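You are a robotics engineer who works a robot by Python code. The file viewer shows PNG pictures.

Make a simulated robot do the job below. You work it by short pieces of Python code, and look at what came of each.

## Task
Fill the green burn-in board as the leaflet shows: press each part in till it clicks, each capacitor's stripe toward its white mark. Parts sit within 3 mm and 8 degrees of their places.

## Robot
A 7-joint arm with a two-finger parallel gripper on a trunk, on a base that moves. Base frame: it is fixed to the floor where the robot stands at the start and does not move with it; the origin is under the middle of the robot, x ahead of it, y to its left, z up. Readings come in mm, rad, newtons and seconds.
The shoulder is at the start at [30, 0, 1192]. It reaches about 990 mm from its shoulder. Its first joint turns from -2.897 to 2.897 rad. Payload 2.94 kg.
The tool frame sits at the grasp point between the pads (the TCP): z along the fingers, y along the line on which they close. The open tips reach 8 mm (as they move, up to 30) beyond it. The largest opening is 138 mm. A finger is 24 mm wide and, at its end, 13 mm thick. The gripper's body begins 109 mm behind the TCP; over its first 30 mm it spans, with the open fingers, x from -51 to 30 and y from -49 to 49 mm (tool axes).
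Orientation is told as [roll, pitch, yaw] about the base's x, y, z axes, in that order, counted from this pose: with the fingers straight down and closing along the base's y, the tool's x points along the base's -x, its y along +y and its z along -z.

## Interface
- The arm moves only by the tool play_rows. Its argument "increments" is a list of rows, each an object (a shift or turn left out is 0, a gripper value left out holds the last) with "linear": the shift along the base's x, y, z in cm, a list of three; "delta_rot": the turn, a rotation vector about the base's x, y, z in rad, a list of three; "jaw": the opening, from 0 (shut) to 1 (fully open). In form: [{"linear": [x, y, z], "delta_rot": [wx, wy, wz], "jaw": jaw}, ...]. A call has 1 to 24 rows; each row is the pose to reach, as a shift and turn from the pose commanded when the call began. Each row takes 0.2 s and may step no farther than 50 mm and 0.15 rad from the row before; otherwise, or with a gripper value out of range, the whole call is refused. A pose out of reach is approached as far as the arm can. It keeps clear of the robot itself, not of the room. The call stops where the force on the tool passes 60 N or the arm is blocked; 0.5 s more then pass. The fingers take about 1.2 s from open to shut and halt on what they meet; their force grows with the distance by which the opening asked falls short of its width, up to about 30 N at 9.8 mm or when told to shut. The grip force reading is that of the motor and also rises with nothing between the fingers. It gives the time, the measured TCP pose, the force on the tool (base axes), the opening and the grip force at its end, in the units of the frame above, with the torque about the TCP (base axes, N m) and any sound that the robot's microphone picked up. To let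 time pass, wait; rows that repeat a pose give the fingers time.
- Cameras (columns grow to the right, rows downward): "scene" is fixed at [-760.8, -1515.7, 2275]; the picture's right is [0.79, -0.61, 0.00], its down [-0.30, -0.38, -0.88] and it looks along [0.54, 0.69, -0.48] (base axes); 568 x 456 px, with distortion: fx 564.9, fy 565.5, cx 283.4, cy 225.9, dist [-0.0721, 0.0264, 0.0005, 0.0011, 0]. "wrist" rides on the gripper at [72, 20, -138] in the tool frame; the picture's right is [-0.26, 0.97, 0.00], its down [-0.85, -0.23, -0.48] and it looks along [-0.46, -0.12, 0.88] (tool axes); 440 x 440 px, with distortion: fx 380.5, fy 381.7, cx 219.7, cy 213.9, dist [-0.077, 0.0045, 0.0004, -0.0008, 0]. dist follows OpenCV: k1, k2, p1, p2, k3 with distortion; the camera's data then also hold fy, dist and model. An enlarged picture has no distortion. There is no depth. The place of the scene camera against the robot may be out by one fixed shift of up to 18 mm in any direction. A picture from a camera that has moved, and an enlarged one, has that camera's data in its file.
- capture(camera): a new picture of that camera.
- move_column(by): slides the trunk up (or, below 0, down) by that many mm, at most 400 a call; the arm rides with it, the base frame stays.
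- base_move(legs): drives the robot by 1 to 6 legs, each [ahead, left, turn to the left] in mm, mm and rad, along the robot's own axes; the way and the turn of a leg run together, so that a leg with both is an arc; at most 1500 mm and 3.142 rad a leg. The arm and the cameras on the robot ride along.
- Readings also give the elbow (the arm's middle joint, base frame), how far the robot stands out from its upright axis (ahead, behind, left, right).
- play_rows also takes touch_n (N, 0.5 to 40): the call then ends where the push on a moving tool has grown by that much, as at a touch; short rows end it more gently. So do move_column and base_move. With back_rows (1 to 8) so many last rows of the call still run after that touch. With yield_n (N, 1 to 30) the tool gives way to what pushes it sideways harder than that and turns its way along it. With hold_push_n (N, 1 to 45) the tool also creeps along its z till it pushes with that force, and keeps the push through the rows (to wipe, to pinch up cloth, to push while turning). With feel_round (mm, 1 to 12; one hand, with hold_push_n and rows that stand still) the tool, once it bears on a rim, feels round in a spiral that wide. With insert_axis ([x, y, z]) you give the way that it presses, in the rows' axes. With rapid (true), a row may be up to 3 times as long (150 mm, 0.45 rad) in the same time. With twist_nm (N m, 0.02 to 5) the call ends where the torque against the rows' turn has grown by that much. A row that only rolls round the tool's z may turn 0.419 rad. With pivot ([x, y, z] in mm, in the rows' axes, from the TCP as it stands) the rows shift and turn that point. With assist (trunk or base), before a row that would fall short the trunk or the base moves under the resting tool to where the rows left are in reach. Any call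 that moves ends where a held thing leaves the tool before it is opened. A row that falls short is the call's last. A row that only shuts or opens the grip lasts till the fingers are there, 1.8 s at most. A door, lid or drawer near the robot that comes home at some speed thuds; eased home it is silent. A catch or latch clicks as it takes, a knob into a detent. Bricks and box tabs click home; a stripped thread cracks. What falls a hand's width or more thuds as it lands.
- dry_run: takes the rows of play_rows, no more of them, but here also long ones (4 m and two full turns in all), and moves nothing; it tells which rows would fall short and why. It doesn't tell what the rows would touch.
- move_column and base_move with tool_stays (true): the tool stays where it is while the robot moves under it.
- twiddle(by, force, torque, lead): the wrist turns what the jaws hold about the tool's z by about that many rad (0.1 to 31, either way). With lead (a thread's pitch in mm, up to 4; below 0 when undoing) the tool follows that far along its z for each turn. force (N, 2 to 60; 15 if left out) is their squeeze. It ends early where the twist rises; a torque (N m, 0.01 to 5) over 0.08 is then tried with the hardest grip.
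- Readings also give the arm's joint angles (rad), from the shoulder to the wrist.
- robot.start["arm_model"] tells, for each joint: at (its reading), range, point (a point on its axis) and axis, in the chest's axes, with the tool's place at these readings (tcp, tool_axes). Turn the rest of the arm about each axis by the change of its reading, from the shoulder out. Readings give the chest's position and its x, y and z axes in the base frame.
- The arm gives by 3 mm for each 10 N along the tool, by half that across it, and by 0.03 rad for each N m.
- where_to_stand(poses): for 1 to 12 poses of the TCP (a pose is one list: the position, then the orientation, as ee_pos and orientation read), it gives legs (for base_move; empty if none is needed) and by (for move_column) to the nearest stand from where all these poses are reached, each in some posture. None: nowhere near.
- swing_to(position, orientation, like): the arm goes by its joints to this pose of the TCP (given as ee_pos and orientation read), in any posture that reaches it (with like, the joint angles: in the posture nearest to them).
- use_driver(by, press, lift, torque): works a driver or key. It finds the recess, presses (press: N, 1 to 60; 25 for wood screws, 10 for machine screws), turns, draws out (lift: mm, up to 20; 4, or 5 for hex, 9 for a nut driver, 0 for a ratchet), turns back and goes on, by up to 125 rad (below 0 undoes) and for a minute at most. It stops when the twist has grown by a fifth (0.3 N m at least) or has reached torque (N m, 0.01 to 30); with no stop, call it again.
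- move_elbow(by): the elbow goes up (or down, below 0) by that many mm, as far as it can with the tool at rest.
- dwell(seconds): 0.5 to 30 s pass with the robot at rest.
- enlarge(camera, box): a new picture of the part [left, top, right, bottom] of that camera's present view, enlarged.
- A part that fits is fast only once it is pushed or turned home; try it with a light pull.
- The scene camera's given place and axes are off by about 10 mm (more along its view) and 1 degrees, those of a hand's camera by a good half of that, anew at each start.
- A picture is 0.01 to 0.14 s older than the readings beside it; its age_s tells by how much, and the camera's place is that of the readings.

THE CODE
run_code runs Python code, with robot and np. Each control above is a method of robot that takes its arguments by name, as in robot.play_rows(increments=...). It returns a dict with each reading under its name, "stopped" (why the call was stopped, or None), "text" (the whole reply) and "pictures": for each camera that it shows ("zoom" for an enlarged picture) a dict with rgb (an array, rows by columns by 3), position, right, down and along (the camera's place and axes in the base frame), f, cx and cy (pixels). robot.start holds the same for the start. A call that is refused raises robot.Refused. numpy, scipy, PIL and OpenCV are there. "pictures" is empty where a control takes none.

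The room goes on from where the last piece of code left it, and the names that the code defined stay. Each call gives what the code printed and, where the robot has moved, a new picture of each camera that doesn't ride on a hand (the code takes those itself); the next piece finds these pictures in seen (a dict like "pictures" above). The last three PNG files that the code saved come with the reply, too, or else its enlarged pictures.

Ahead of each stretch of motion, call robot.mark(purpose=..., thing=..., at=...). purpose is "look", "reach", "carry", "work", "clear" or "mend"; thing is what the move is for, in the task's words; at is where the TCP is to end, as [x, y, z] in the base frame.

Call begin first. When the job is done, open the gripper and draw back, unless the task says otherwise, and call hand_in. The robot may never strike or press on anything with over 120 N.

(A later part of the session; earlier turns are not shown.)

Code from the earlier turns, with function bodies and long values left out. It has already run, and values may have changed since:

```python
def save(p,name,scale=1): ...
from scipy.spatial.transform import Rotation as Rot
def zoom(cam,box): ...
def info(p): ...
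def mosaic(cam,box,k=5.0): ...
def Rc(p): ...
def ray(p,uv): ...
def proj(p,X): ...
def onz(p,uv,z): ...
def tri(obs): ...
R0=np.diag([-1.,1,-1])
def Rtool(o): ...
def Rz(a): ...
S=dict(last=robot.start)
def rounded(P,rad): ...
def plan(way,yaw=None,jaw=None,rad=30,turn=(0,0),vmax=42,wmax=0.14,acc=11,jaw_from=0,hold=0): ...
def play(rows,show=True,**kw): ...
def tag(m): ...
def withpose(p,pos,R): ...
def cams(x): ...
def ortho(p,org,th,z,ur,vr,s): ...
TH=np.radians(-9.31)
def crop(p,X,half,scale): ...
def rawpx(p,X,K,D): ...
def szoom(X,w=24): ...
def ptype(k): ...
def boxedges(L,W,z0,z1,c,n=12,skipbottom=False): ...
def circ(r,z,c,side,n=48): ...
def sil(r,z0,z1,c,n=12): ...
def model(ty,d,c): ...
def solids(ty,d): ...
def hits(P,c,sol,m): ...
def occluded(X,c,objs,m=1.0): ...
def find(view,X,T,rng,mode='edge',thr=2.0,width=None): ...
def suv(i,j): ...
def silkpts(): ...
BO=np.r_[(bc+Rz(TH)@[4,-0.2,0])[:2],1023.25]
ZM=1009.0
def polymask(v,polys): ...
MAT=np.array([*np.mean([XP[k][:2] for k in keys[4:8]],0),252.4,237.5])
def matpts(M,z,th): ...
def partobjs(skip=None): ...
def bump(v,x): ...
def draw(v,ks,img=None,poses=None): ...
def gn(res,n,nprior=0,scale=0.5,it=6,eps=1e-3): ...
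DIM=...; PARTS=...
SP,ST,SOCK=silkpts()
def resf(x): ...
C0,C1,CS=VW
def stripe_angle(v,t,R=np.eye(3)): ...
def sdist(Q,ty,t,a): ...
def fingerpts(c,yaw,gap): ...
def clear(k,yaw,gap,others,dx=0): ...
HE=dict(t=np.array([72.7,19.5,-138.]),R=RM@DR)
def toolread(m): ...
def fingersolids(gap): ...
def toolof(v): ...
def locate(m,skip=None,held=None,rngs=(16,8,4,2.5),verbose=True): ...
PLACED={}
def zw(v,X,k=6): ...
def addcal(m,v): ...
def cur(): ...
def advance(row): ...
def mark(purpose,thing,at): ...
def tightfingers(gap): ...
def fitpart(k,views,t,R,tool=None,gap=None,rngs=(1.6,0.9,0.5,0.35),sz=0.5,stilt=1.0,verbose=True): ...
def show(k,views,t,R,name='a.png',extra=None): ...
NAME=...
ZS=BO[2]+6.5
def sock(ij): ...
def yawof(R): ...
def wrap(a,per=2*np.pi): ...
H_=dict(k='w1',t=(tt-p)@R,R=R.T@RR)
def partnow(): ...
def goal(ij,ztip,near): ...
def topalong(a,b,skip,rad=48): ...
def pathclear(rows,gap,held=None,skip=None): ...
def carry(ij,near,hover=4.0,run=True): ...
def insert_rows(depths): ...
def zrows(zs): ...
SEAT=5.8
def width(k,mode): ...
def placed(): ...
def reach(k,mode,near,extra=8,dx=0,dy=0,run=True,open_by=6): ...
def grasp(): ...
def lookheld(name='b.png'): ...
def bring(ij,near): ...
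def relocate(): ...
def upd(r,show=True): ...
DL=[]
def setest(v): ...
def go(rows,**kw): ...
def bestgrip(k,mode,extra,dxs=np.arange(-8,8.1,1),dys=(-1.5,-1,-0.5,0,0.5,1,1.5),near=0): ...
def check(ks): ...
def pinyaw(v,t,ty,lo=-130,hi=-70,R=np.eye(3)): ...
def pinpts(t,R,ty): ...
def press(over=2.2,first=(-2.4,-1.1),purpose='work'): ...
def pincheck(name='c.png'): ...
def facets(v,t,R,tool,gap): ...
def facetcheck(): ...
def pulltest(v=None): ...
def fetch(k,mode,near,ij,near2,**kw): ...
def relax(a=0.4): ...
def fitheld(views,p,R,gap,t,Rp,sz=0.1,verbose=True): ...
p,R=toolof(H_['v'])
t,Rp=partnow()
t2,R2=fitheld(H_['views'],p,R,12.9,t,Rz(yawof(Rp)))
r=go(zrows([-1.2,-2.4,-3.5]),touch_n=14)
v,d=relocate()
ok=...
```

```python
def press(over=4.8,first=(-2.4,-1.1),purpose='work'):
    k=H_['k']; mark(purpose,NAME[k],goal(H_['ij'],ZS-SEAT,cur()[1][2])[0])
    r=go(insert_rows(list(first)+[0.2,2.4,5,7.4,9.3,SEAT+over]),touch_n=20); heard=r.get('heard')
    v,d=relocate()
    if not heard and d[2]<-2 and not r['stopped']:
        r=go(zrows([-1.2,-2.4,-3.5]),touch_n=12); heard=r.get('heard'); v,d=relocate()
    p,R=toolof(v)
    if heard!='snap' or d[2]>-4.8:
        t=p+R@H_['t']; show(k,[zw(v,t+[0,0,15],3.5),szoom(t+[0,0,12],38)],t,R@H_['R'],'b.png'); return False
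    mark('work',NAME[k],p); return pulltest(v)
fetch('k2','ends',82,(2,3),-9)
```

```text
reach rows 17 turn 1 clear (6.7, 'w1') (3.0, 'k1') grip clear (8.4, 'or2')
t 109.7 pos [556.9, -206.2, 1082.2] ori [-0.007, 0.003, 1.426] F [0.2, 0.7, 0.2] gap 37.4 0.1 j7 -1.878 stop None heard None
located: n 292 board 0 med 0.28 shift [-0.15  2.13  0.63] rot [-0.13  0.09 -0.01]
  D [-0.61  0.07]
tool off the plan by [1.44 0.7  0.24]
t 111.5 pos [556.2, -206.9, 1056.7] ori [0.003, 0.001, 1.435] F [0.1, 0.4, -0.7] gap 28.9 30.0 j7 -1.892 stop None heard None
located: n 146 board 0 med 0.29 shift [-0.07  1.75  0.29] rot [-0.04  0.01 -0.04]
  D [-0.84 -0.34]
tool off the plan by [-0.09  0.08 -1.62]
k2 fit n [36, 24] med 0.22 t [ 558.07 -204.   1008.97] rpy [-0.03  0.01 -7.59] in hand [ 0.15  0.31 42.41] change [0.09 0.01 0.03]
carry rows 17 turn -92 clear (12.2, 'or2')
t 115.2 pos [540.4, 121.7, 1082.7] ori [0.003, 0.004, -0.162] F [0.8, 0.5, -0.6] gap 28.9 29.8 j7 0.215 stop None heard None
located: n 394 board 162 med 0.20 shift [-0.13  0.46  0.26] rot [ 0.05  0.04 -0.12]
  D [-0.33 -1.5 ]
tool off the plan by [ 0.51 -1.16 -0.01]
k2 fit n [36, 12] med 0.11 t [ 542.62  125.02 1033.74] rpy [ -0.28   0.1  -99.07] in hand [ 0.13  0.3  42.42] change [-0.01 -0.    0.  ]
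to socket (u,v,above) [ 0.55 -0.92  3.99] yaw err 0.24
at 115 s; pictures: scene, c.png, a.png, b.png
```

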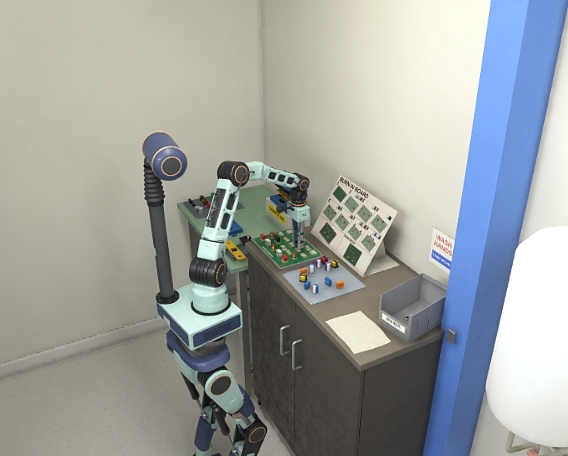

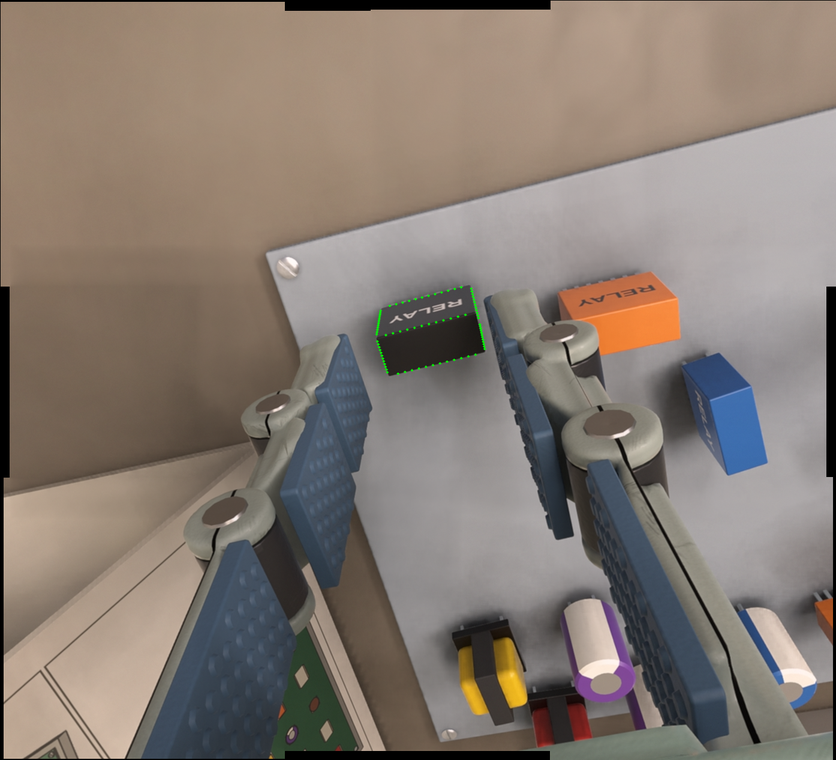

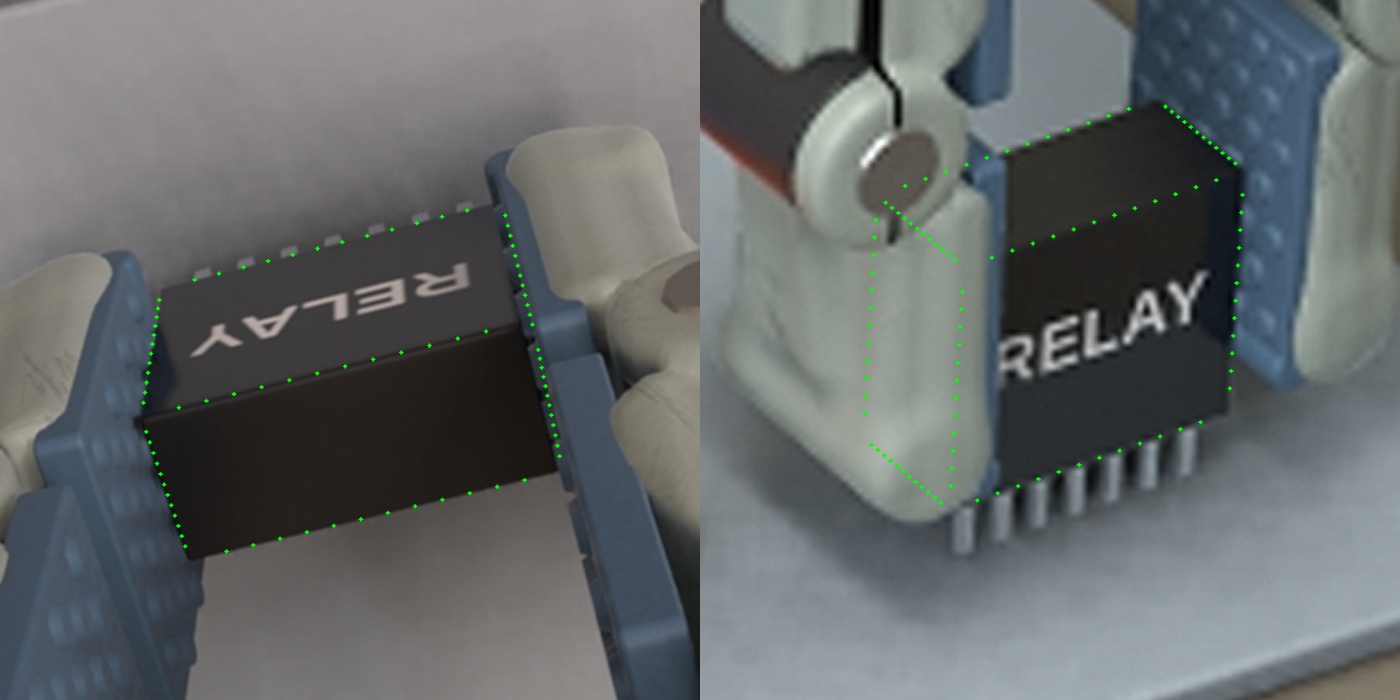

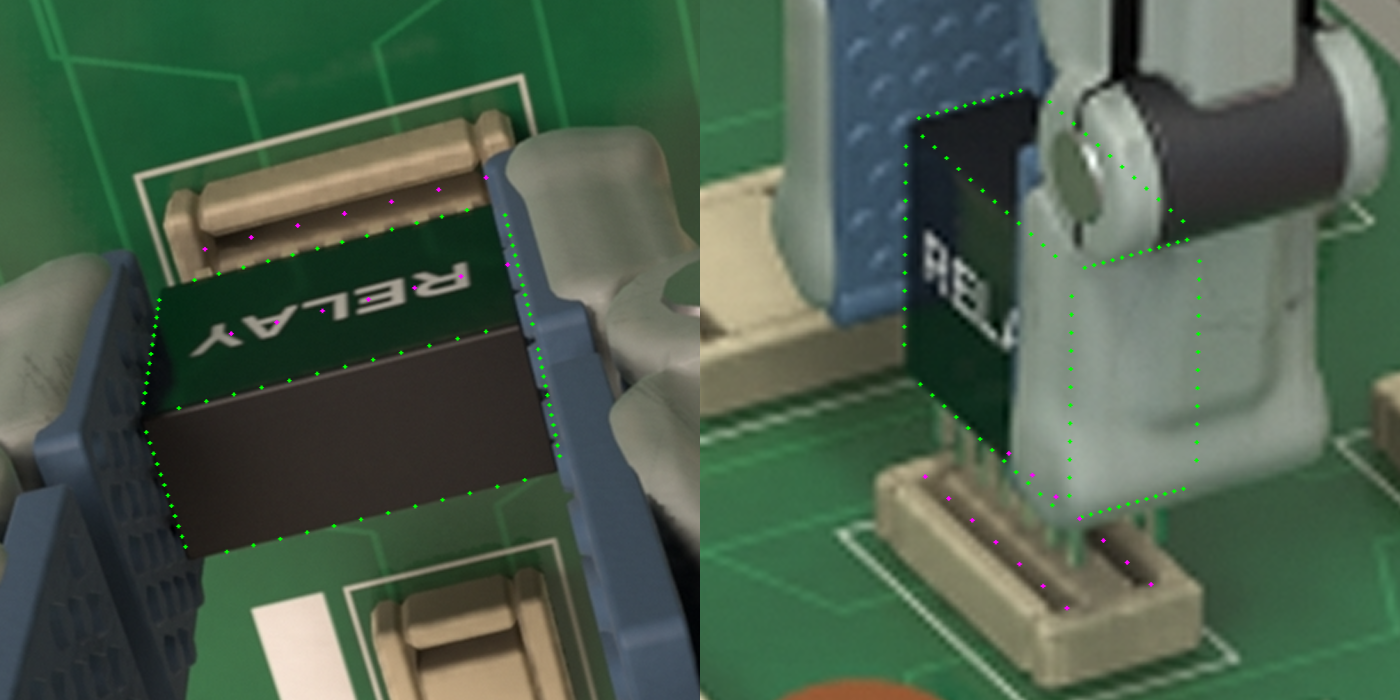

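```python
relax(); ok=press(); print(ok)
# add the mat's edges as landmarks, since the mat is emptying
def matvis(c):
    q=(c-[MAT[0],MAT[1],0])@Rz(TH); return np.repeat([q[0]>-MAT[2]/2,q[1]>-MAT[3]/2,q[0]<MAT[2]/2,q[1]<MAT[3]/2],40)
for rng in (8,3):
    X,T=matpts(MAT,ZM,TH); m_,n_,ok_=find(C1,X,T,rng); ok_&=~occluded(X,C1['position'],partobjs())
    x,r_,_=gn(lambda x:((proj(C1,matpts(MAT+x,ZM,TH)[0])-m_)*n_).sum(1)[ok_],4); MAT=MAT+x
print(MAT,np.median(np.abs(r_)))
def locate(m,skip=None,held=None,rngs=(16,8,4,2.5),verbose=True):
    p,R=toolread(m); v=withpose(m,p+R@HE['t']+HE['off']+[-0.5,0.7,0.3],R@HE['R']); v0=v
    for rng in rngs:
        p,R=toolof(v); fo=[(p,R,fingersolids(m['gap']))]
        if held: fo.append((p,R,[('b',[-18,-16,0],[18,16,50])]))
        XX=[];MM=[];NN=[];WW=[]; c=v['position']
        def add(X,m_,n,ok,w): XX.append(X[ok]);MM.append(m_[ok]);NN.append(n[ok]);WW.append(np.full(ok.sum(),w))
        X=SP@Rz(TH).T+BO; m_,n,ok=find(v,X,ST@Rz(TH).T,rng,'ridge',8,width=0.6*v['f']/((c[2]-BO[2])*1.1))
        ok&=~occluded(X,c,[(BO,Rz(TH),SOCK)]+partobjs(skip)+fo,0.6); add(X,m_,n,ok,1.5); nb=ok.sum()
        X,T=matpts(MAT,ZM,TH); m_,n,ok=find(v,X,T,rng); ok&=matvis(c)&~occluded(X,c,partobjs(skip)+fo)
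        if nb<60: add(X,m_,n,ok,0.7)
        for k,(t,a) in PARTS.items():
            if k==skip or (k in PLACED and nb>60): continue
            ty=ptype(k); P,T,vis=model(ty,DIM[ty],(c-t)@Rz(a)); X=P@Rz(a).T+t
            m_,n,ok=find(v,X,T@Rz(a).T,rng); ok&=vis
            if ok.sum()<5: continue
            ok&=~occluded(X,c,[(q[0],Rz(q[1]),solids(ptype(o),DIM[ptype(o)])) for o,q in PARTS.items() if o not in(k,skip)]+fo)&~occluded(X,c,[(t,Rz(a),solids(ty,DIM[ty]))],-0.2)
            add(X,m_,n,ok,0.4 if (nb>60 or k in PLACED) else 1)
        X,M_,N=map(np.vstack,(XX,MM,NN)); W=np.concatenate(WW); v_=v
        def res(x):
            b=bump(v_,x); return np.r_[((proj(b,X)-M_)*N).sum(1)*W,(b['position']-v0['position'])*0.7,Rot.from_matrix(Rc(v0).T@Rc(b)).as_rotvec()*1000*0.5]
        x,r,H=gn(res,6,6,max(0.4,rng/8),it=3); v=bump(v,x)
    if verbose: print('located: n',len(X),'board',nb,'med %.2f'%np.median(np.abs(r[:-6])) if len(X) else '','shift',v['position']-v0['position'],'rot',np.degrees(Rot.from_matrix(Rc(v)@Rc(v0).T).as_rotvec()))
    assert np.abs(v['position']-v0['position']).max()<3.5
    v['nfit']=len(X); return v
if ok: fetch('b2','ends',0,(2,0),-9)
```

```text
t 117.1 pos [540.5, 124.5, 1073.3] ori [0.0, -0.008, -0.162] F [-0.4, -1.8, 6.0] gap 28.9 30.2 j7 0.218 stop None heard snap
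part to socket (u,v,above) [ 0.09  0.28 -5.73] n 338
t 118.7 pos [540.5, 124.5, 1073.3] ori [0.0, -0.006, -0.162] F [1.2, -0.7, -0.6] gap 28.9 29.9 j7 0.22 stop None heard None
part to socket (u,v,above) [ 0.08  0.28 -5.73] n 335
pull rows [1.2 2.2 2.6 3.1 3.5 4.  4.4]
False
[ 492.48 -101.96  254.46  239.42] 0.07633071492381864
at 119 s; pictures: scene, a.png
```

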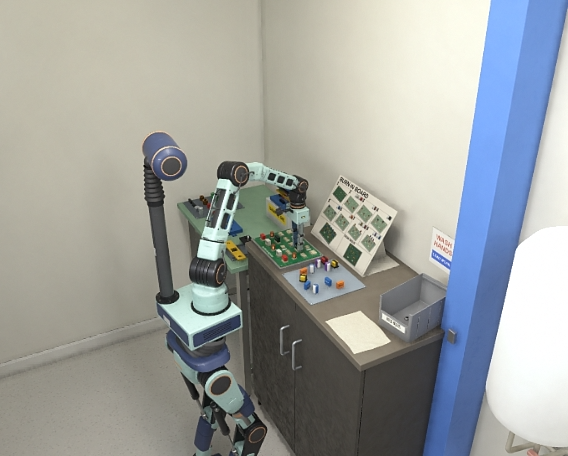

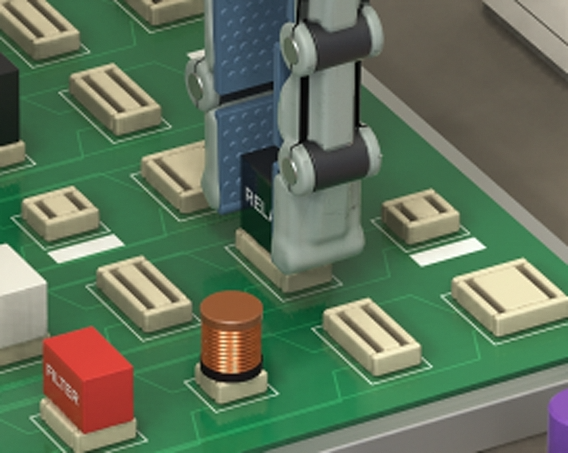

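```python
def pulltest(v=None):
    fz=S['last']['ft_force'][2]
    u0=max(0,fz)*0.33 if (v is None or S['last']['stopped']) else max(0,toolof(v)[0][2]-cur()[0][2]-0.5)
    zs=([u0*0.6] if u0>1 else [])+[u0+0.3+0.5*i for i in range(8)]
    r=go(zrows(zs),touch_n=2.5); v,d=relocate(); F=np.array(r['ft_force']); print('pull rows',np.round(zs,1))
    p,o=cur(); p[2]=toolof(v)[0][2]-F[2]*0.4; S['est']=(p,o)
    p,R=toolof(v); t=p+R@H_['t']; g=szoom(t+[0,0,12],38); save(g,'a.png')
    return bool(d[2]<-4.8 and (r['stopped'] or F[2]<-1.8) and not r.get('heard'))
mark('work','black relay',cur()[0]); ok=pulltest(); print(ok)
if ok: fetch('b2','ends',0,(2,0),-9)
```

```text
t 119.8 pos [540.5, 124.5, 1073.3] ori [0.0, -0.006, -0.162] F [0.2, 1.0, -0.2] gap 28.9 30.1 j7 0.22 stop stopped in row 3: the force on the tool changed by as much as was asked; the commanded pose now lies on the row's line, as far along as the tool got heard None
part to socket (u,v,above) [ 0.08  0.27 -5.74] n 349
pull rows [0.3 0.8 1.3 1.8 2.3 2.8 3.3 3.8]
True
reach rows 13 turn 9 clear (7.1, 'b2') (2.7, 'k2') grip clear (5.1, 'or2')
t 123.3 pos [479.8, -145.0, 1081.2] ori [-0.001, -0.002, -0.014] F [0.3, 0.1, -0.2] gap 38.1 0.0 j7 -0.489 stop None heard None
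located: n 556 board 0 med 0.40 shift [ 1.15 -0.16  0.48] rot [ 0.03  0.06 -0.03]
  D [-0.84 -1.84]
tool off the plan by [-0.06 -0.69 -0.23]
t 125.1 pos [481.3, -142.5, 1058.8] ori [-0.004, -0.001, -0.003] F [0.3, -0.2, 0.0] gap 29.2 29.8 j7 -0.51 stop None heard None
located: n 343 board 0 med 0.46 shift [ 0.72 -1.28 -0.16] rot [ 0.09  0.04 -0.08]
  D [-0.54 -1.44]
tool off the plan by [ 0.19 -0.14  0.48]
b2 fit n [36, 21] med 0.11 t [ 484.06 -141.33 1008.99] rpy [-0.03 -0.   89.62] in hand [ 0.03  0.29 44.48] change [-0.18 -0.01  0.01]
carry rows 18 turn -9 clear (8.8, 'or2')
t 129.0 pos [563.9, 276.7, 1084.0] ori [0.002, -0.003, -0.161] F [-0.6, 0.5, -0.2] gap 29.2 29.7 j7 0.501 stop None heard None
located: n 136 board 136 med 0.11 shift [-1.27  0.39 -0.52] rot [ 0.06 -0.01  0.01]
  D [-2.85 -0.86]
tool off the plan by [-2.32  0.58 -0.8 ]
b2 fit n [36, 11] med 0.13 t [ 565.32  280.65 1032.95] rpy [-0.18 -0.3  80.57] in hand [ 0.05  0.3  44.48] change [ 0.02 -0.   -0.01]
to socket (u,v,above) [-2.23  0.33  3.2 ] yaw err -0.12
at 129 s; pictures: scene, c.png, a.png, b.png
```

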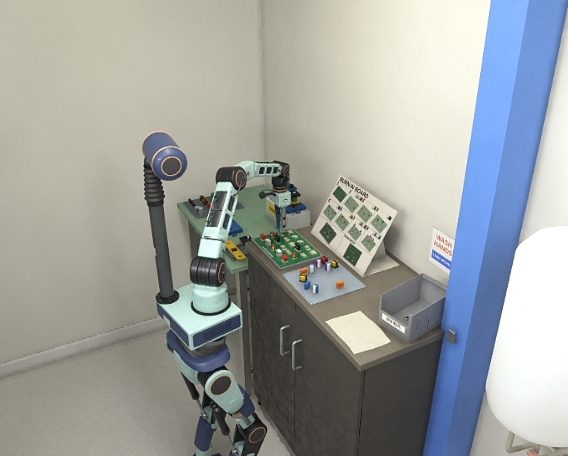

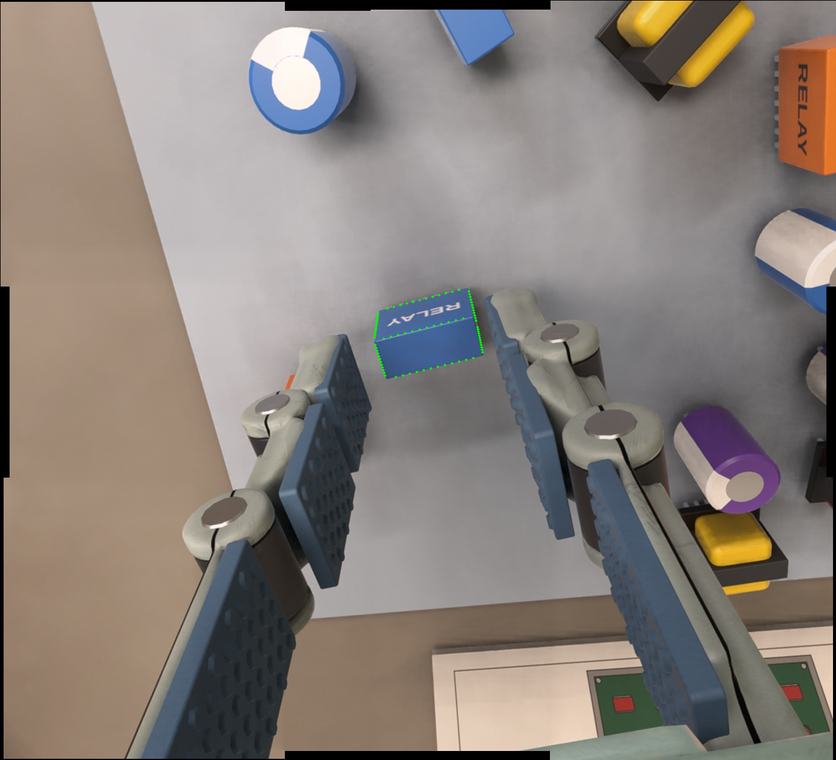

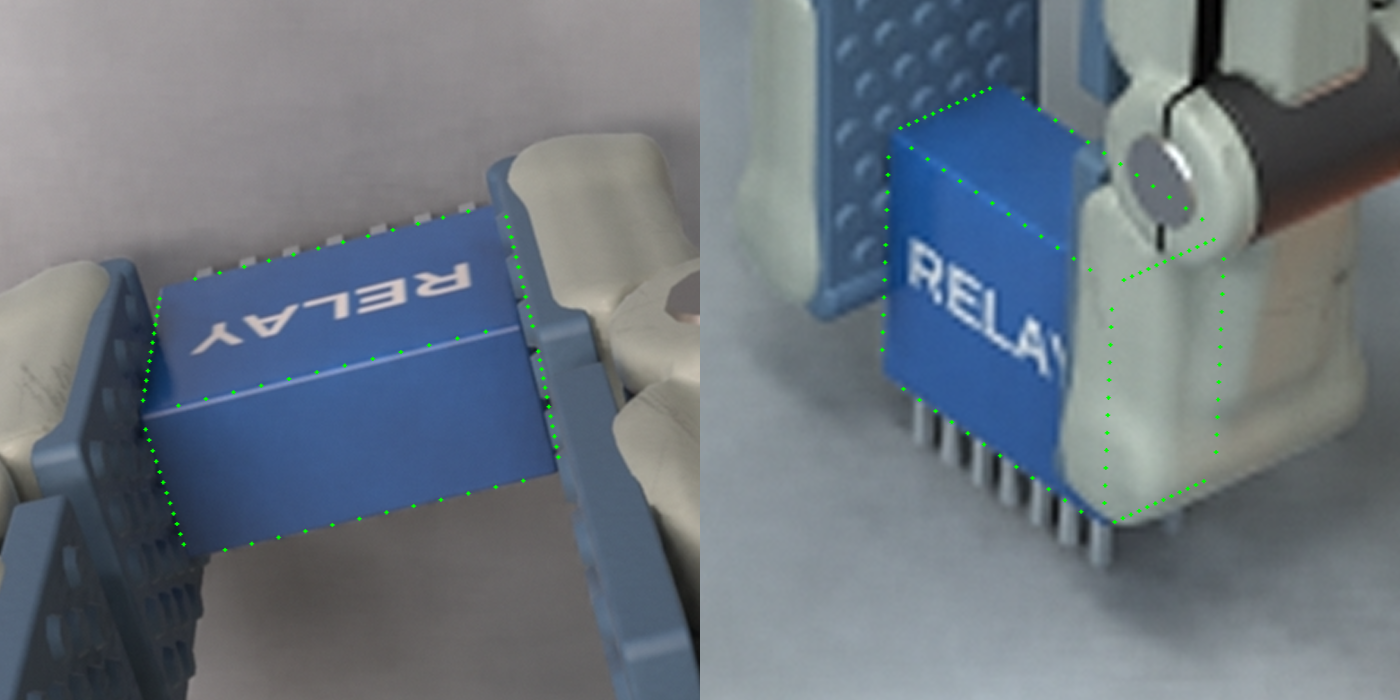

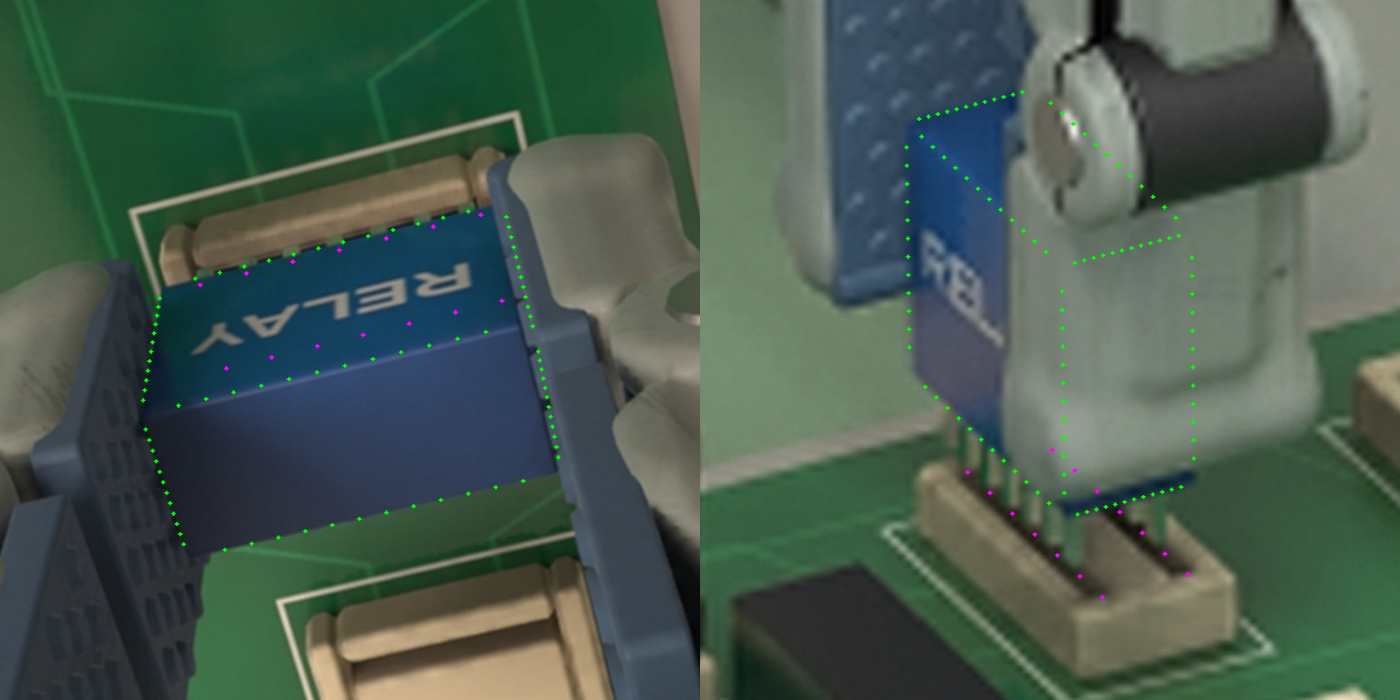

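```python
relax(); ok=press(); print(ok)
if ok: fetch('b1','wide',17,(2,4),80)
```

```text
t 131.0 pos [566.1, 278.2, 1076.2] ori [-0.003, 0.002, -0.157] F [-1.6, 0.2, 6.4] gap 29.2 30.1 j7 0.497 stop None heard snap
part to socket (u,v,above) [ 0.02 -0.02 -5.57] n 128
t 132.4 pos [566.1, 278.2, 1076.1] ori [-0.001, 0.002, -0.157] F [-1.1, 0.4, -0.4] gap 29.2 29.9 j7 0.497 stop stopped in row 5: the force on the tool changed by as much as was asked; the commanded pose now lies on the row's line, as far along as the tool got heard None
part to socket (u,v,above) [ 0.01 -0.03 -5.65] n 127
pull rows [2.7 4.8 5.3 5.8 6.3 6.8 7.3 7.8 8.3]
True
reach rows 17 turn 26 clear (-0.5, 'bc2') (-0.5, 'bc2') grip clear (6.9, 'bc2')
Traceback (most recent call last):
  File "code51", line 2, in <module>
    if ok: fetch('b1','wide',17,(2,4),80)
           ~~~~~^^^^^^^^^^^^^^^^^^^^^^^^^
  File "code42", line 9, in fetch
    n=len(LOG); reach(k,mode,near,**kw); assert not any(l.get('heard') for l in LOG[n:])
                ~~~~~^^^^^^^^^^^^^^^^^^
  File "code26", line 18, in reach
    assert c[0]>1.0
           ^^^^^^^^
AssertionError
at 132 s; pictures: scene, a.png
```

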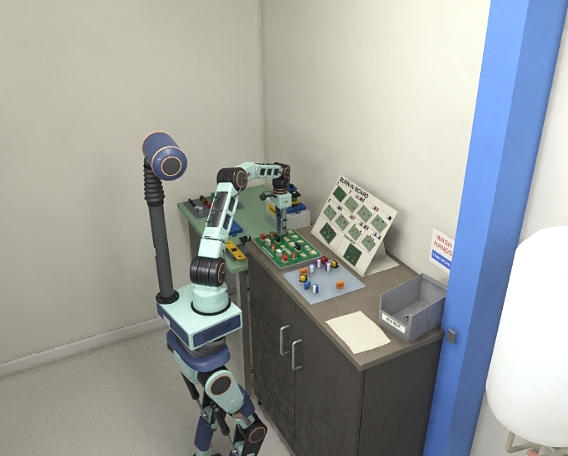

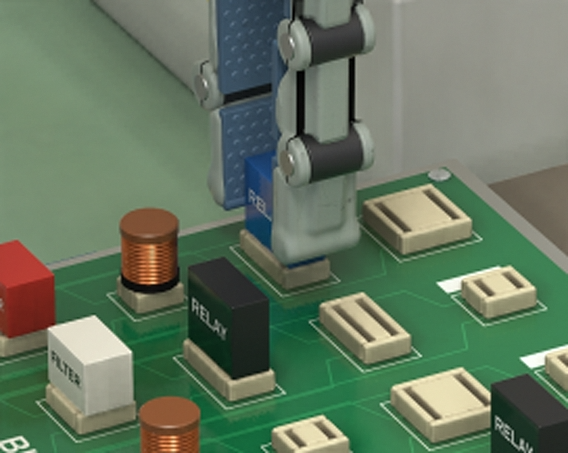

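```python
def pathclear(rows,gap,held=None,skip=None):
    p0,o0=cur(); L=np.array([[0,0,0,0]]+[list(np.array(r['linear'])*10)+[r['delta_rot'][2]] for r in rows]); best=(99,'')
    js=[i for i,r in enumerate(rows) if 'jaw' in r]
    for u in np.linspace(0,len(L)-1,6*len(L)):
        q=np.array([np.interp(u,np.arange(len(L)),L[:,i]) for i in range(4)]); p=p0+q[:3]; yw=o0[2]+q[3]
        sets=[(fingerpts(p,yw,rows[-1]['jaw']*138 if js and u>js[0]+6 else gap),p[2]-30)]
        if held:
            ty=ptype(held); d=DIM[ty]; R=Rz(yw)@R0; t=p+R@H_['t']; a=np.linspace(0,6.28,24)
            loc=np.c_[np.cos(a),np.sin(a)]*d[0] if ty in('cap','ind') else np.array([[x*d[0]/2,y*d[1]/2] for x in np.linspace(-1,1,6) for y in np.linspace(-1,1,5)])
            sets.append((loc@Rz(yawof(R@H_['R']))[:2,:2].T+t[:2],t[2]))
        for k,(t,a) in PARTS.items():
            if k in(held,skip) or np.linalg.norm(t[:2]-p[:2])>80: continue
            for Q,z in sets:
                h=sdist(Q,ptype(k),t,a).min(); dz=z-(t[2]+DIM[ptype(k)][-1]); dd=np.hypot(max(h,0),dz) if dz>0 else h
                best=min(best,(round(float(dd),1),k))
    return best
fetch('b1','wide',17,(2,4),80)
```

```text
reach rows 17 turn 26 clear (6.6, 'bc2') (2.8, 'b2') grip clear (6.9, 'bc2')
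t 136.7 pos [400.8, -114.7, 1083.1] ori [0.001, 0.008, 0.295] F [0.3, -0.6, 0.6] gap 20.8 0.1 j7 -0.684 stop None heard None
located: n 266 board 0 med 0.27 shift [ 0.48 -0.25 -0.31] rot [ 0.13 -0.01  0.02]
  D [-0.63 -0.98]
tool off the plan by [ 1.79 -0.07  0.3 ]
t 138.5 pos [397.9, -115.0, 1059.5] ori [-0.001, -0.004, 0.302] F [-0.2, 0.4, -0.4] gap 12.8 30.4 j7 -0.723 stop None heard None
located: n 147 board 0 med 0.20 shift [ 0.69 -0.89 -0.94] rot [ 0.09 -0.03 -0.  ]
  D [-1.46 -1.79]
tool off the plan by [-0.79 -0.72 -0.38]
b1 fit n [47, 43] med 0.15 t [ 401.97 -111.81 1008.96] rpy [ 0.06 -0.02 17.61] in hand [-0.95  0.26 43.66] change [-0.26 -0.04  0.04]
carry rows 14 turn 63 clear (10.2, 'bc2')
t 141.8 pos [532.5, 72.9, 1085.8] ori [-0.001, 0.002, 1.4] F [-0.5, 0.5, 0.2] gap 12.8 29.9 j7 -1.33 stop None heard None
located: n 206 board 89 med 0.15 shift [-0.72  0.95 -0.77] rot [ 0.01  0.03 -0.01]
  D [-1.49  0.88]
tool off the plan by [-0.03  2.67  0.94]
b1 fit n [40, 40] med 0.16 t [ 533.73   77.23 1034.73] rpy [ 0.07  0.57 80.28] in hand [-0.9   0.31 43.62] change [ 0.05  0.01 -0.04]
to socket (u,v,above) [-0.5   2.49  4.98] yaw err -0.41
at 142 s; pictures: scene, c.png, a.png, b.png
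```

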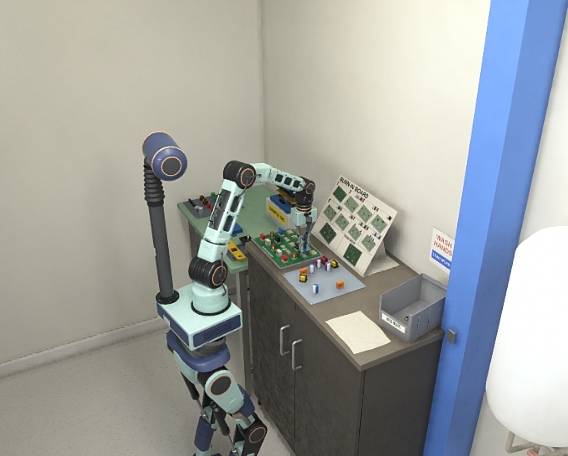

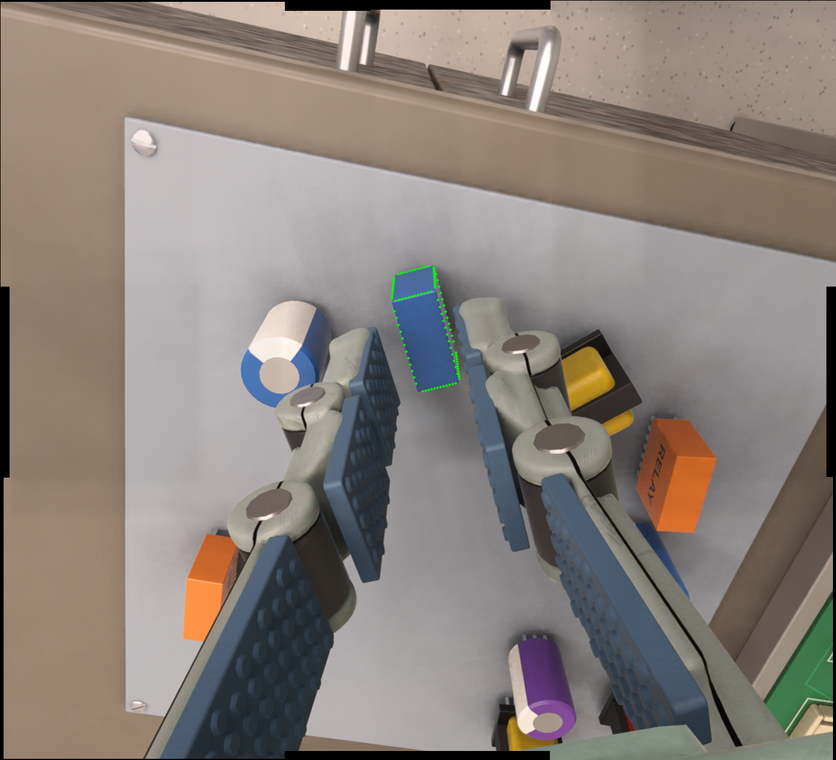

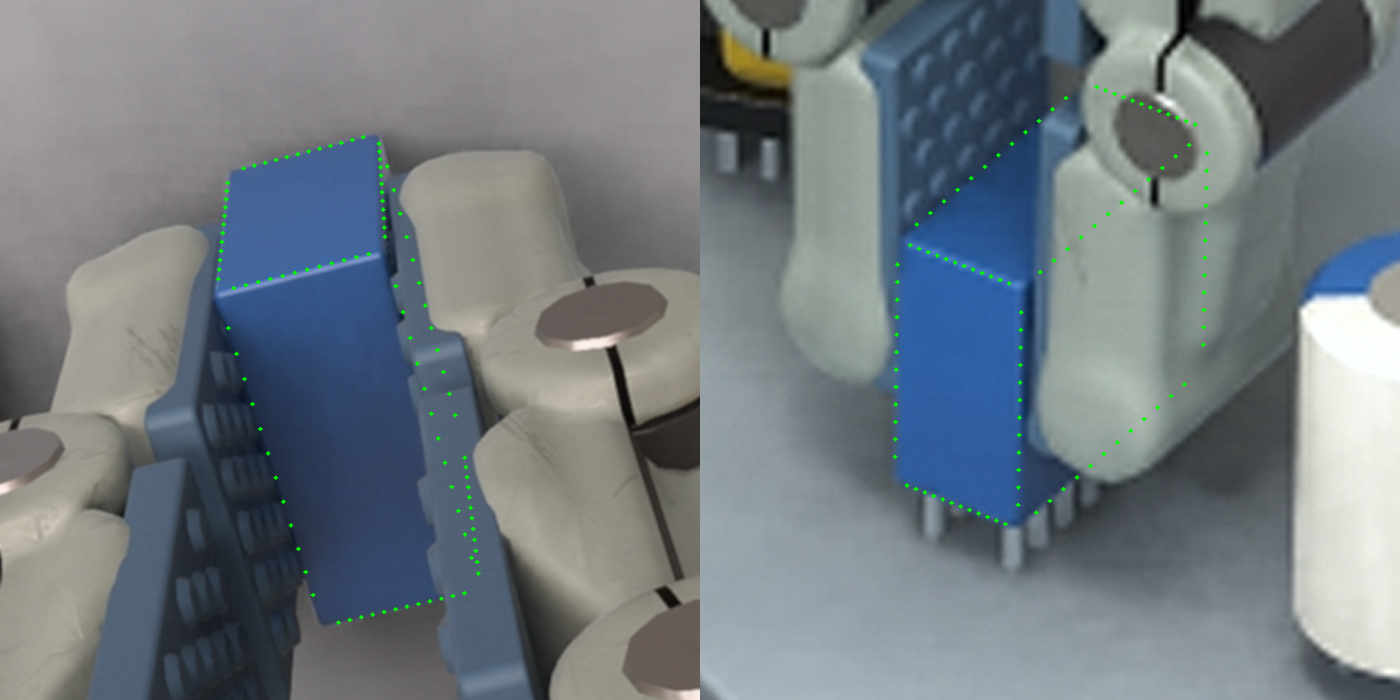

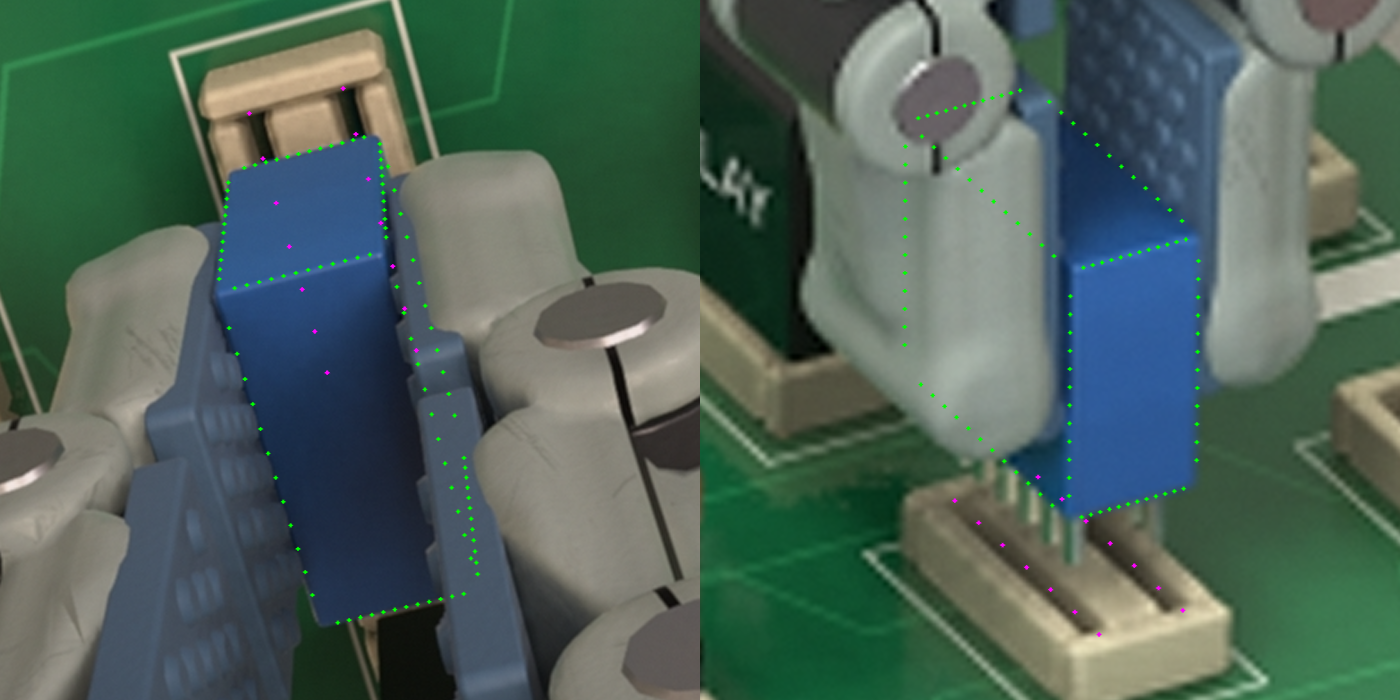

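```python
def dfeat(p,yaw):
    x,y=(p[0]-500)/200,p[1]/200; c,s=np.cos(yaw),np.sin(yaw)
    return np.array([[1,0,x,y,0,0,c,-s],[0,1,0,0,x,y,s,c]])
def dmodel():
    A=np.vstack([dfeat(d[1],d[2]) for d in DL]); b=np.concatenate([d[3][:2] for d in DL])
    c=np.linalg.solve(A.T@A+np.diag([0,0,1,.5,1,.5,.5,.5]),A.T@b); return c,(b-A@c).reshape(-1,2)
c,e=dmodel(); print(c,e.std(0),'lag1',(e[1:]*e[:-1]).sum()/(e*e).sum(),e[-1])
def relax(a=0.6):
    p,o=cur(); d=np.r_[-a*(S['D'][:2]-dfeat(p,o[2])@dmodel()[0]),0]
    S['est']=(p+d,o); S['D']=S['D']+d
def feedfwd(p1,yaw1):
    """expected drift of the tool against its commanded pose at the goal"""
    return np.r_[dfeat(p1,yaw1)@dmodel()[0]-S['D'][:2],0]
def carry(ij,near,hover=4.3,run=True):
    k=H_['k']; H_['ij']=ij; p0,o0=cur(); g,yaw=goal(ij,ZS+hover,near); ff=feedfwd(g,yaw); g=g-ff
    z=topalong(p0,g,k)+H_['t'][2]+22
    rows=plan([[p0[0],p0[1],z],[g[0],g[1],z],g],yaw,rad=[(20,35),(35,20)],turn=(z-p0[2]-18,z-g[2]-16),acc=10)
    c=pathclear(rows,S['last']['finger_gap'],k); print('carry rows',len(rows),'turn %.0f'%np.degrees(yaw-o0[2]),'clear',c)
    assert c[0]>1.0
    if run:
        mark('carry',NAME[k],g); r=go(rows); S['est']=(cur()[0]+ff,cur()[1]); S['D']=S['D']+ff; return r
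relax(); ok=press(); print(ok)
if ok: fetch('or2','ends',80,(1,3),-9)
```

```text
[-1.96 -0.69  0.3  -0.61  0.5   0.03  0.75 -0.56] [0.47 0.45] lag1 -0.12793333644400762 [-0.03  0.83]
t 143.7 pos [531.6, 70.3, 1073.1] ori [-0.006, -0.001, 1.408] F [-1.4, 0.0, 12.2] gap 12.8 29.9 j7 -1.347 stop None heard snap
part to socket (u,v,above) [ 0.01 -0.1  -5.68] n 198
t 145.6 pos [531.7, 70.4, 1073.2] ori [-0.004, 0.001, 1.41] F [-0.2, 1.0, -0.8] gap 12.8 29.8 j7 -1.346 stop stopped in row 7: the force on the tool changed by as much as was asked; the commanded pose now lies on the row's line, as far along as the tool got heard None
part to socket (u,v,above) [-0.02 -0.11 -5.62] n 193
pull rows [2.7 4.7 5.2 5.7 6.2 6.7 7.2 7.7 8.2]
True
reach rows 13 turn -1 clear (6.0, 'ind1') (2.9, 'b1') grip clear (59.1, 'bc2')
t 149.5 pos [504.8, -191.0, 1082.9] ori [-0.001, 0.0, 1.394] F [0.3, 0.4, -1.0] gap 37.6 0.1 j7 -1.894 stop None heard None
located: n 310 board 0 med 0.50 shift [ 0.33  0.28 -0.46] rot [ 0.06  0.08 -0.11]
  D [-0.57 -1.5 ]
tool off the plan by [ 0.9  -1.89 -0.04]
t 151.2 pos [502.2, -190.3, 1059.2] ori [0.0, 0.001, 1.386] F [-1.0, -0.2, -0.3] gap 28.9 30.0 j7 -1.888 stop None heard None
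located: n 94 board 0 med 0.55 shift [ 0.91  0.78 -0.74] rot [ 0.02  0.03 -0.15]
  D [-1.   -0.96]
tool off the plan by [-0.38 -0.07 -0.26]
or2 fit n [36, 28] med 0.13 t [ 505.7  -186.64 1009.02] rpy [  0.12  -0.02 -10.17] in hand [-0.1   0.31 43.73] change [ 0.07  0.01 -0.02]
carry rows 18 turn -89 clear (15.8, 'ind1')
t 155.1 pos [496.5, 131.5, 1082.1] ori [-0.003, 0.0, -0.163] F [0.2, -0.3, 0.4] gap 28.9 30.0 j7 0.295 stop None heard None
located: n 322 board 168 med 0.10 shift [-0.74 -0.65  0.4 ] rot [-0.01  0.01 -0.08]
  D [-0.86 -0.59]
tool off the plan by [ 0.85  0.7  -0.47]
or2 fit n [36, 12] med 0.10 t [ 497.72  133.97 1033.57] rpy [  0.16  -0.22 -98.91] in hand [-0.13  0.3  43.74] change [-0.03 -0.    0.01]
to socket (u,v,above) [0.78 0.65 3.82] yaw err 0.40
at 155 s; pictures: scene, c.png, a.png, b.png
```

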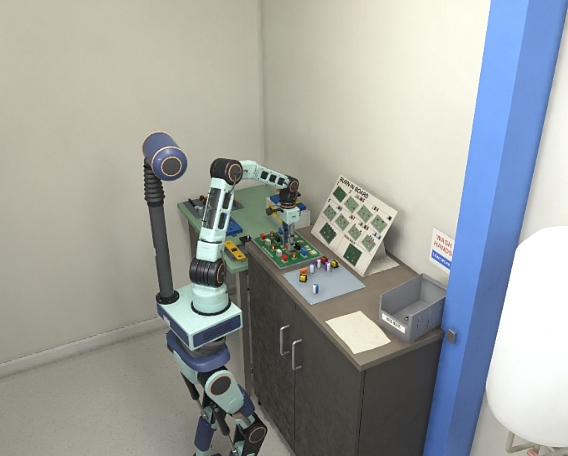

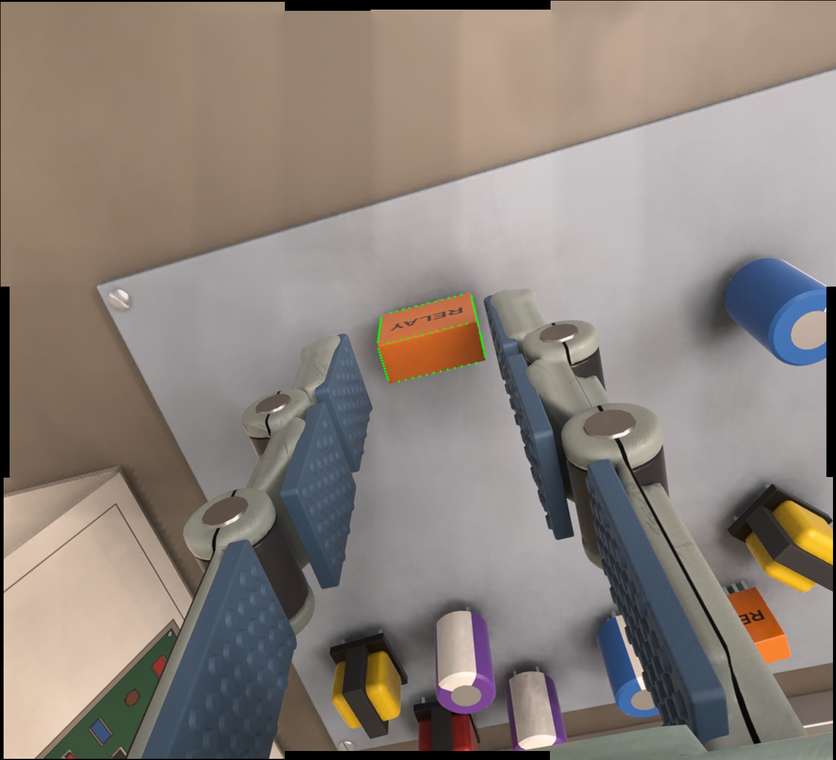

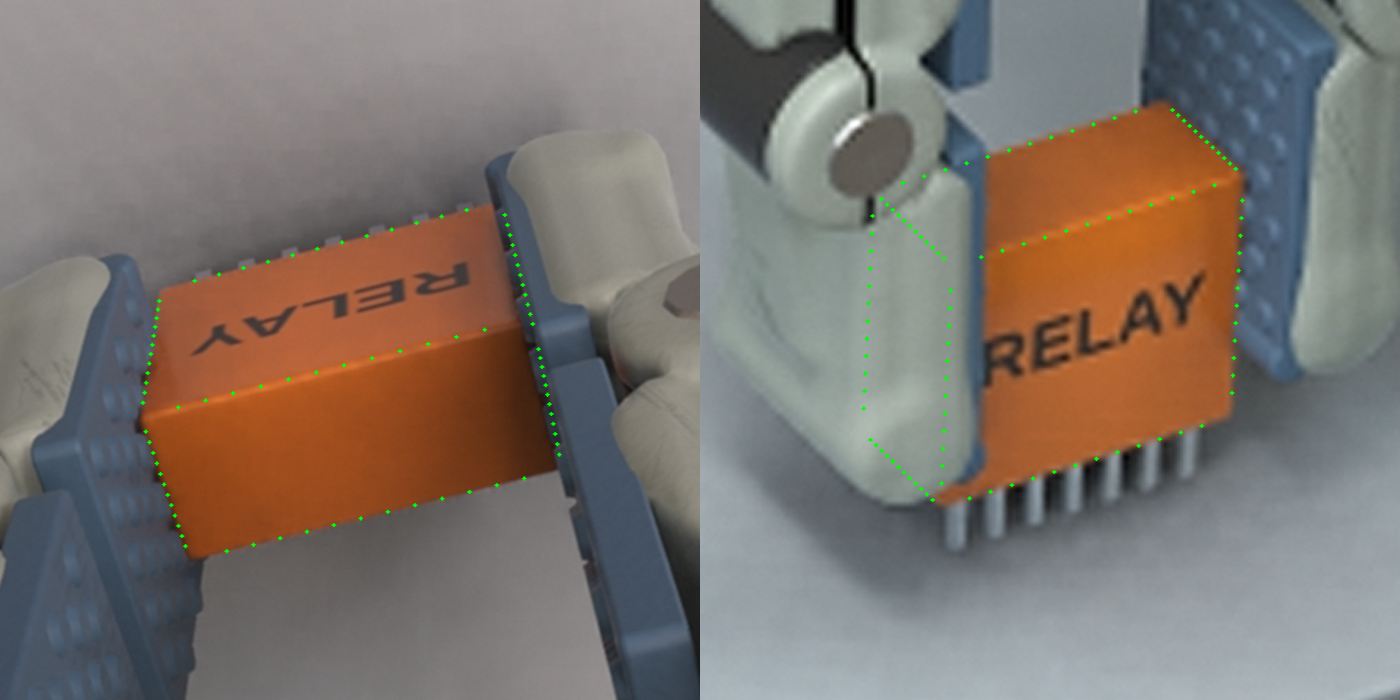

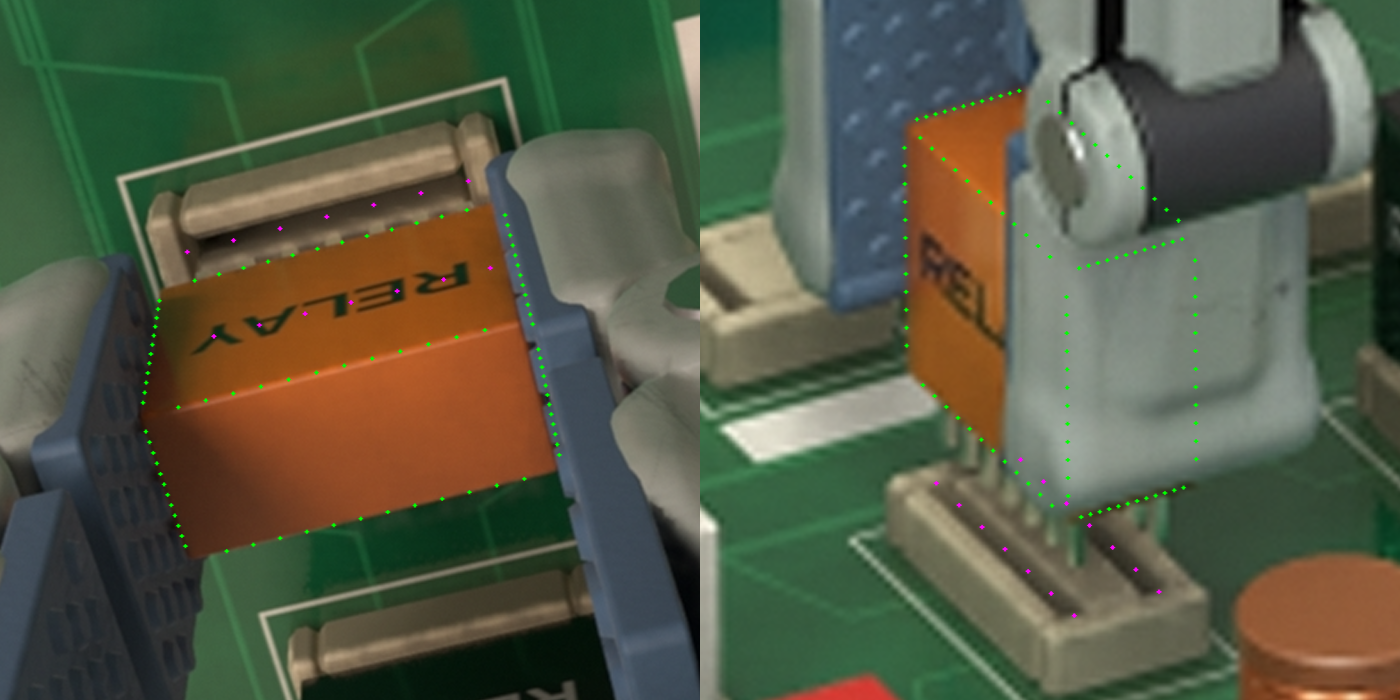

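```python
relax(0.75); ok=press(); print(ok)
if ok: fetch('or1','wide',0,(2,1),80)
```

```text
t 156.9 pos [494.7, 132.0, 1074.2] ori [-0.001, -0.003, -0.17] F [-1.5, 0.2, 11.4] gap 28.9 29.9 j7 0.297 stop None heard snap
part to socket (u,v,above) [ 0.02 -0.04 -5.64] n 285
t 158.4 pos [494.8, 132.0, 1074.2] ori [-0.004, 0.001, -0.169] F [-0.7, 0.3, -0.7] gap 28.9 30.0 j7 0.297 stop stopped in row 5: the force on the tool changed by as much as was asked; the commanded pose now lies on the row's line, as far along as the tool got heard None
part to socket (u,v,above) [ 0.01 -0.04 -5.65] n 284
pull rows [2.7 4.8 5.3 5.8 6.3 6.8 7.3 7.8 8.3]
True
reach rows 10 turn 9 clear (7.3, 'or1') (2.5, 'or2') grip clear (7.5, 'yx2')
t 161.3 pos [451.0, -29.9, 1082.6] ori [-0.004, 0.002, -0.029] F [0.2, 0.1, 0.3] gap 20.9 0.0 j7 -0.164 stop None heard None
located: n 554 board 41 med 0.29 shift [-0.42 -0.19 -1.48] rot [-0.03 -0.08 -0.01]
  D [-0.18 -1.47]
tool off the plan by [ 1.26 -0.41 -0.99]
t 163.1 pos [448.3, -29.7, 1059.9] ori [0.001, -0.005, -0.018] F [0.5, -0.5, 0.1] gap 12.7 29.9 j7 -0.201 stop None heard None
located: n 229 board 30 med 0.29 shift [ 0.81 -0.47 -0.42] rot [ 0.03 -0.02 -0.07]
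  D [-0.46 -2.21]
tool off the plan by [ 0.18 -0.78  0.09]
or1 fit n [54, 29] med 0.14 t [ 451.32  -27.36 1008.99] rpy [ 0.11 -0.04 -0.66] in hand [ 0.19  0.25 44.1 ] change [-0.22 -0.05  0.01]
carry rows 17 turn 81 clear (9.5, 'yx2')
t 166.9 pos [560.1, 224.5, 1086.0] ori [0.004, 0.005, 1.404] F [-0.4, 0.0, -0.3] gap 12.7 29.6 j7 -1.038 stop None heard None
located: n 177 board 177 med 0.15 shift [-1.47  0.48 -0.65] rot [ 0.04  0.06 -0.04]
  D [-0.65 -0.98]
tool off the plan by [ 1.25 -1.04  0.83]
or1 fit n [53, 52] med 0.16 t [ 560.03  227.51 1034.88] rpy [ 0.3   0.41 80.89] in hand [ 0.16  0.28 44.11] change [-0.02 -0.02  0.  ]
to socket (u,v,above) [ 1.14 -0.96  5.13] yaw err 0.20
at 167 s; pictures: scene, c.png, a.png, b.png
```

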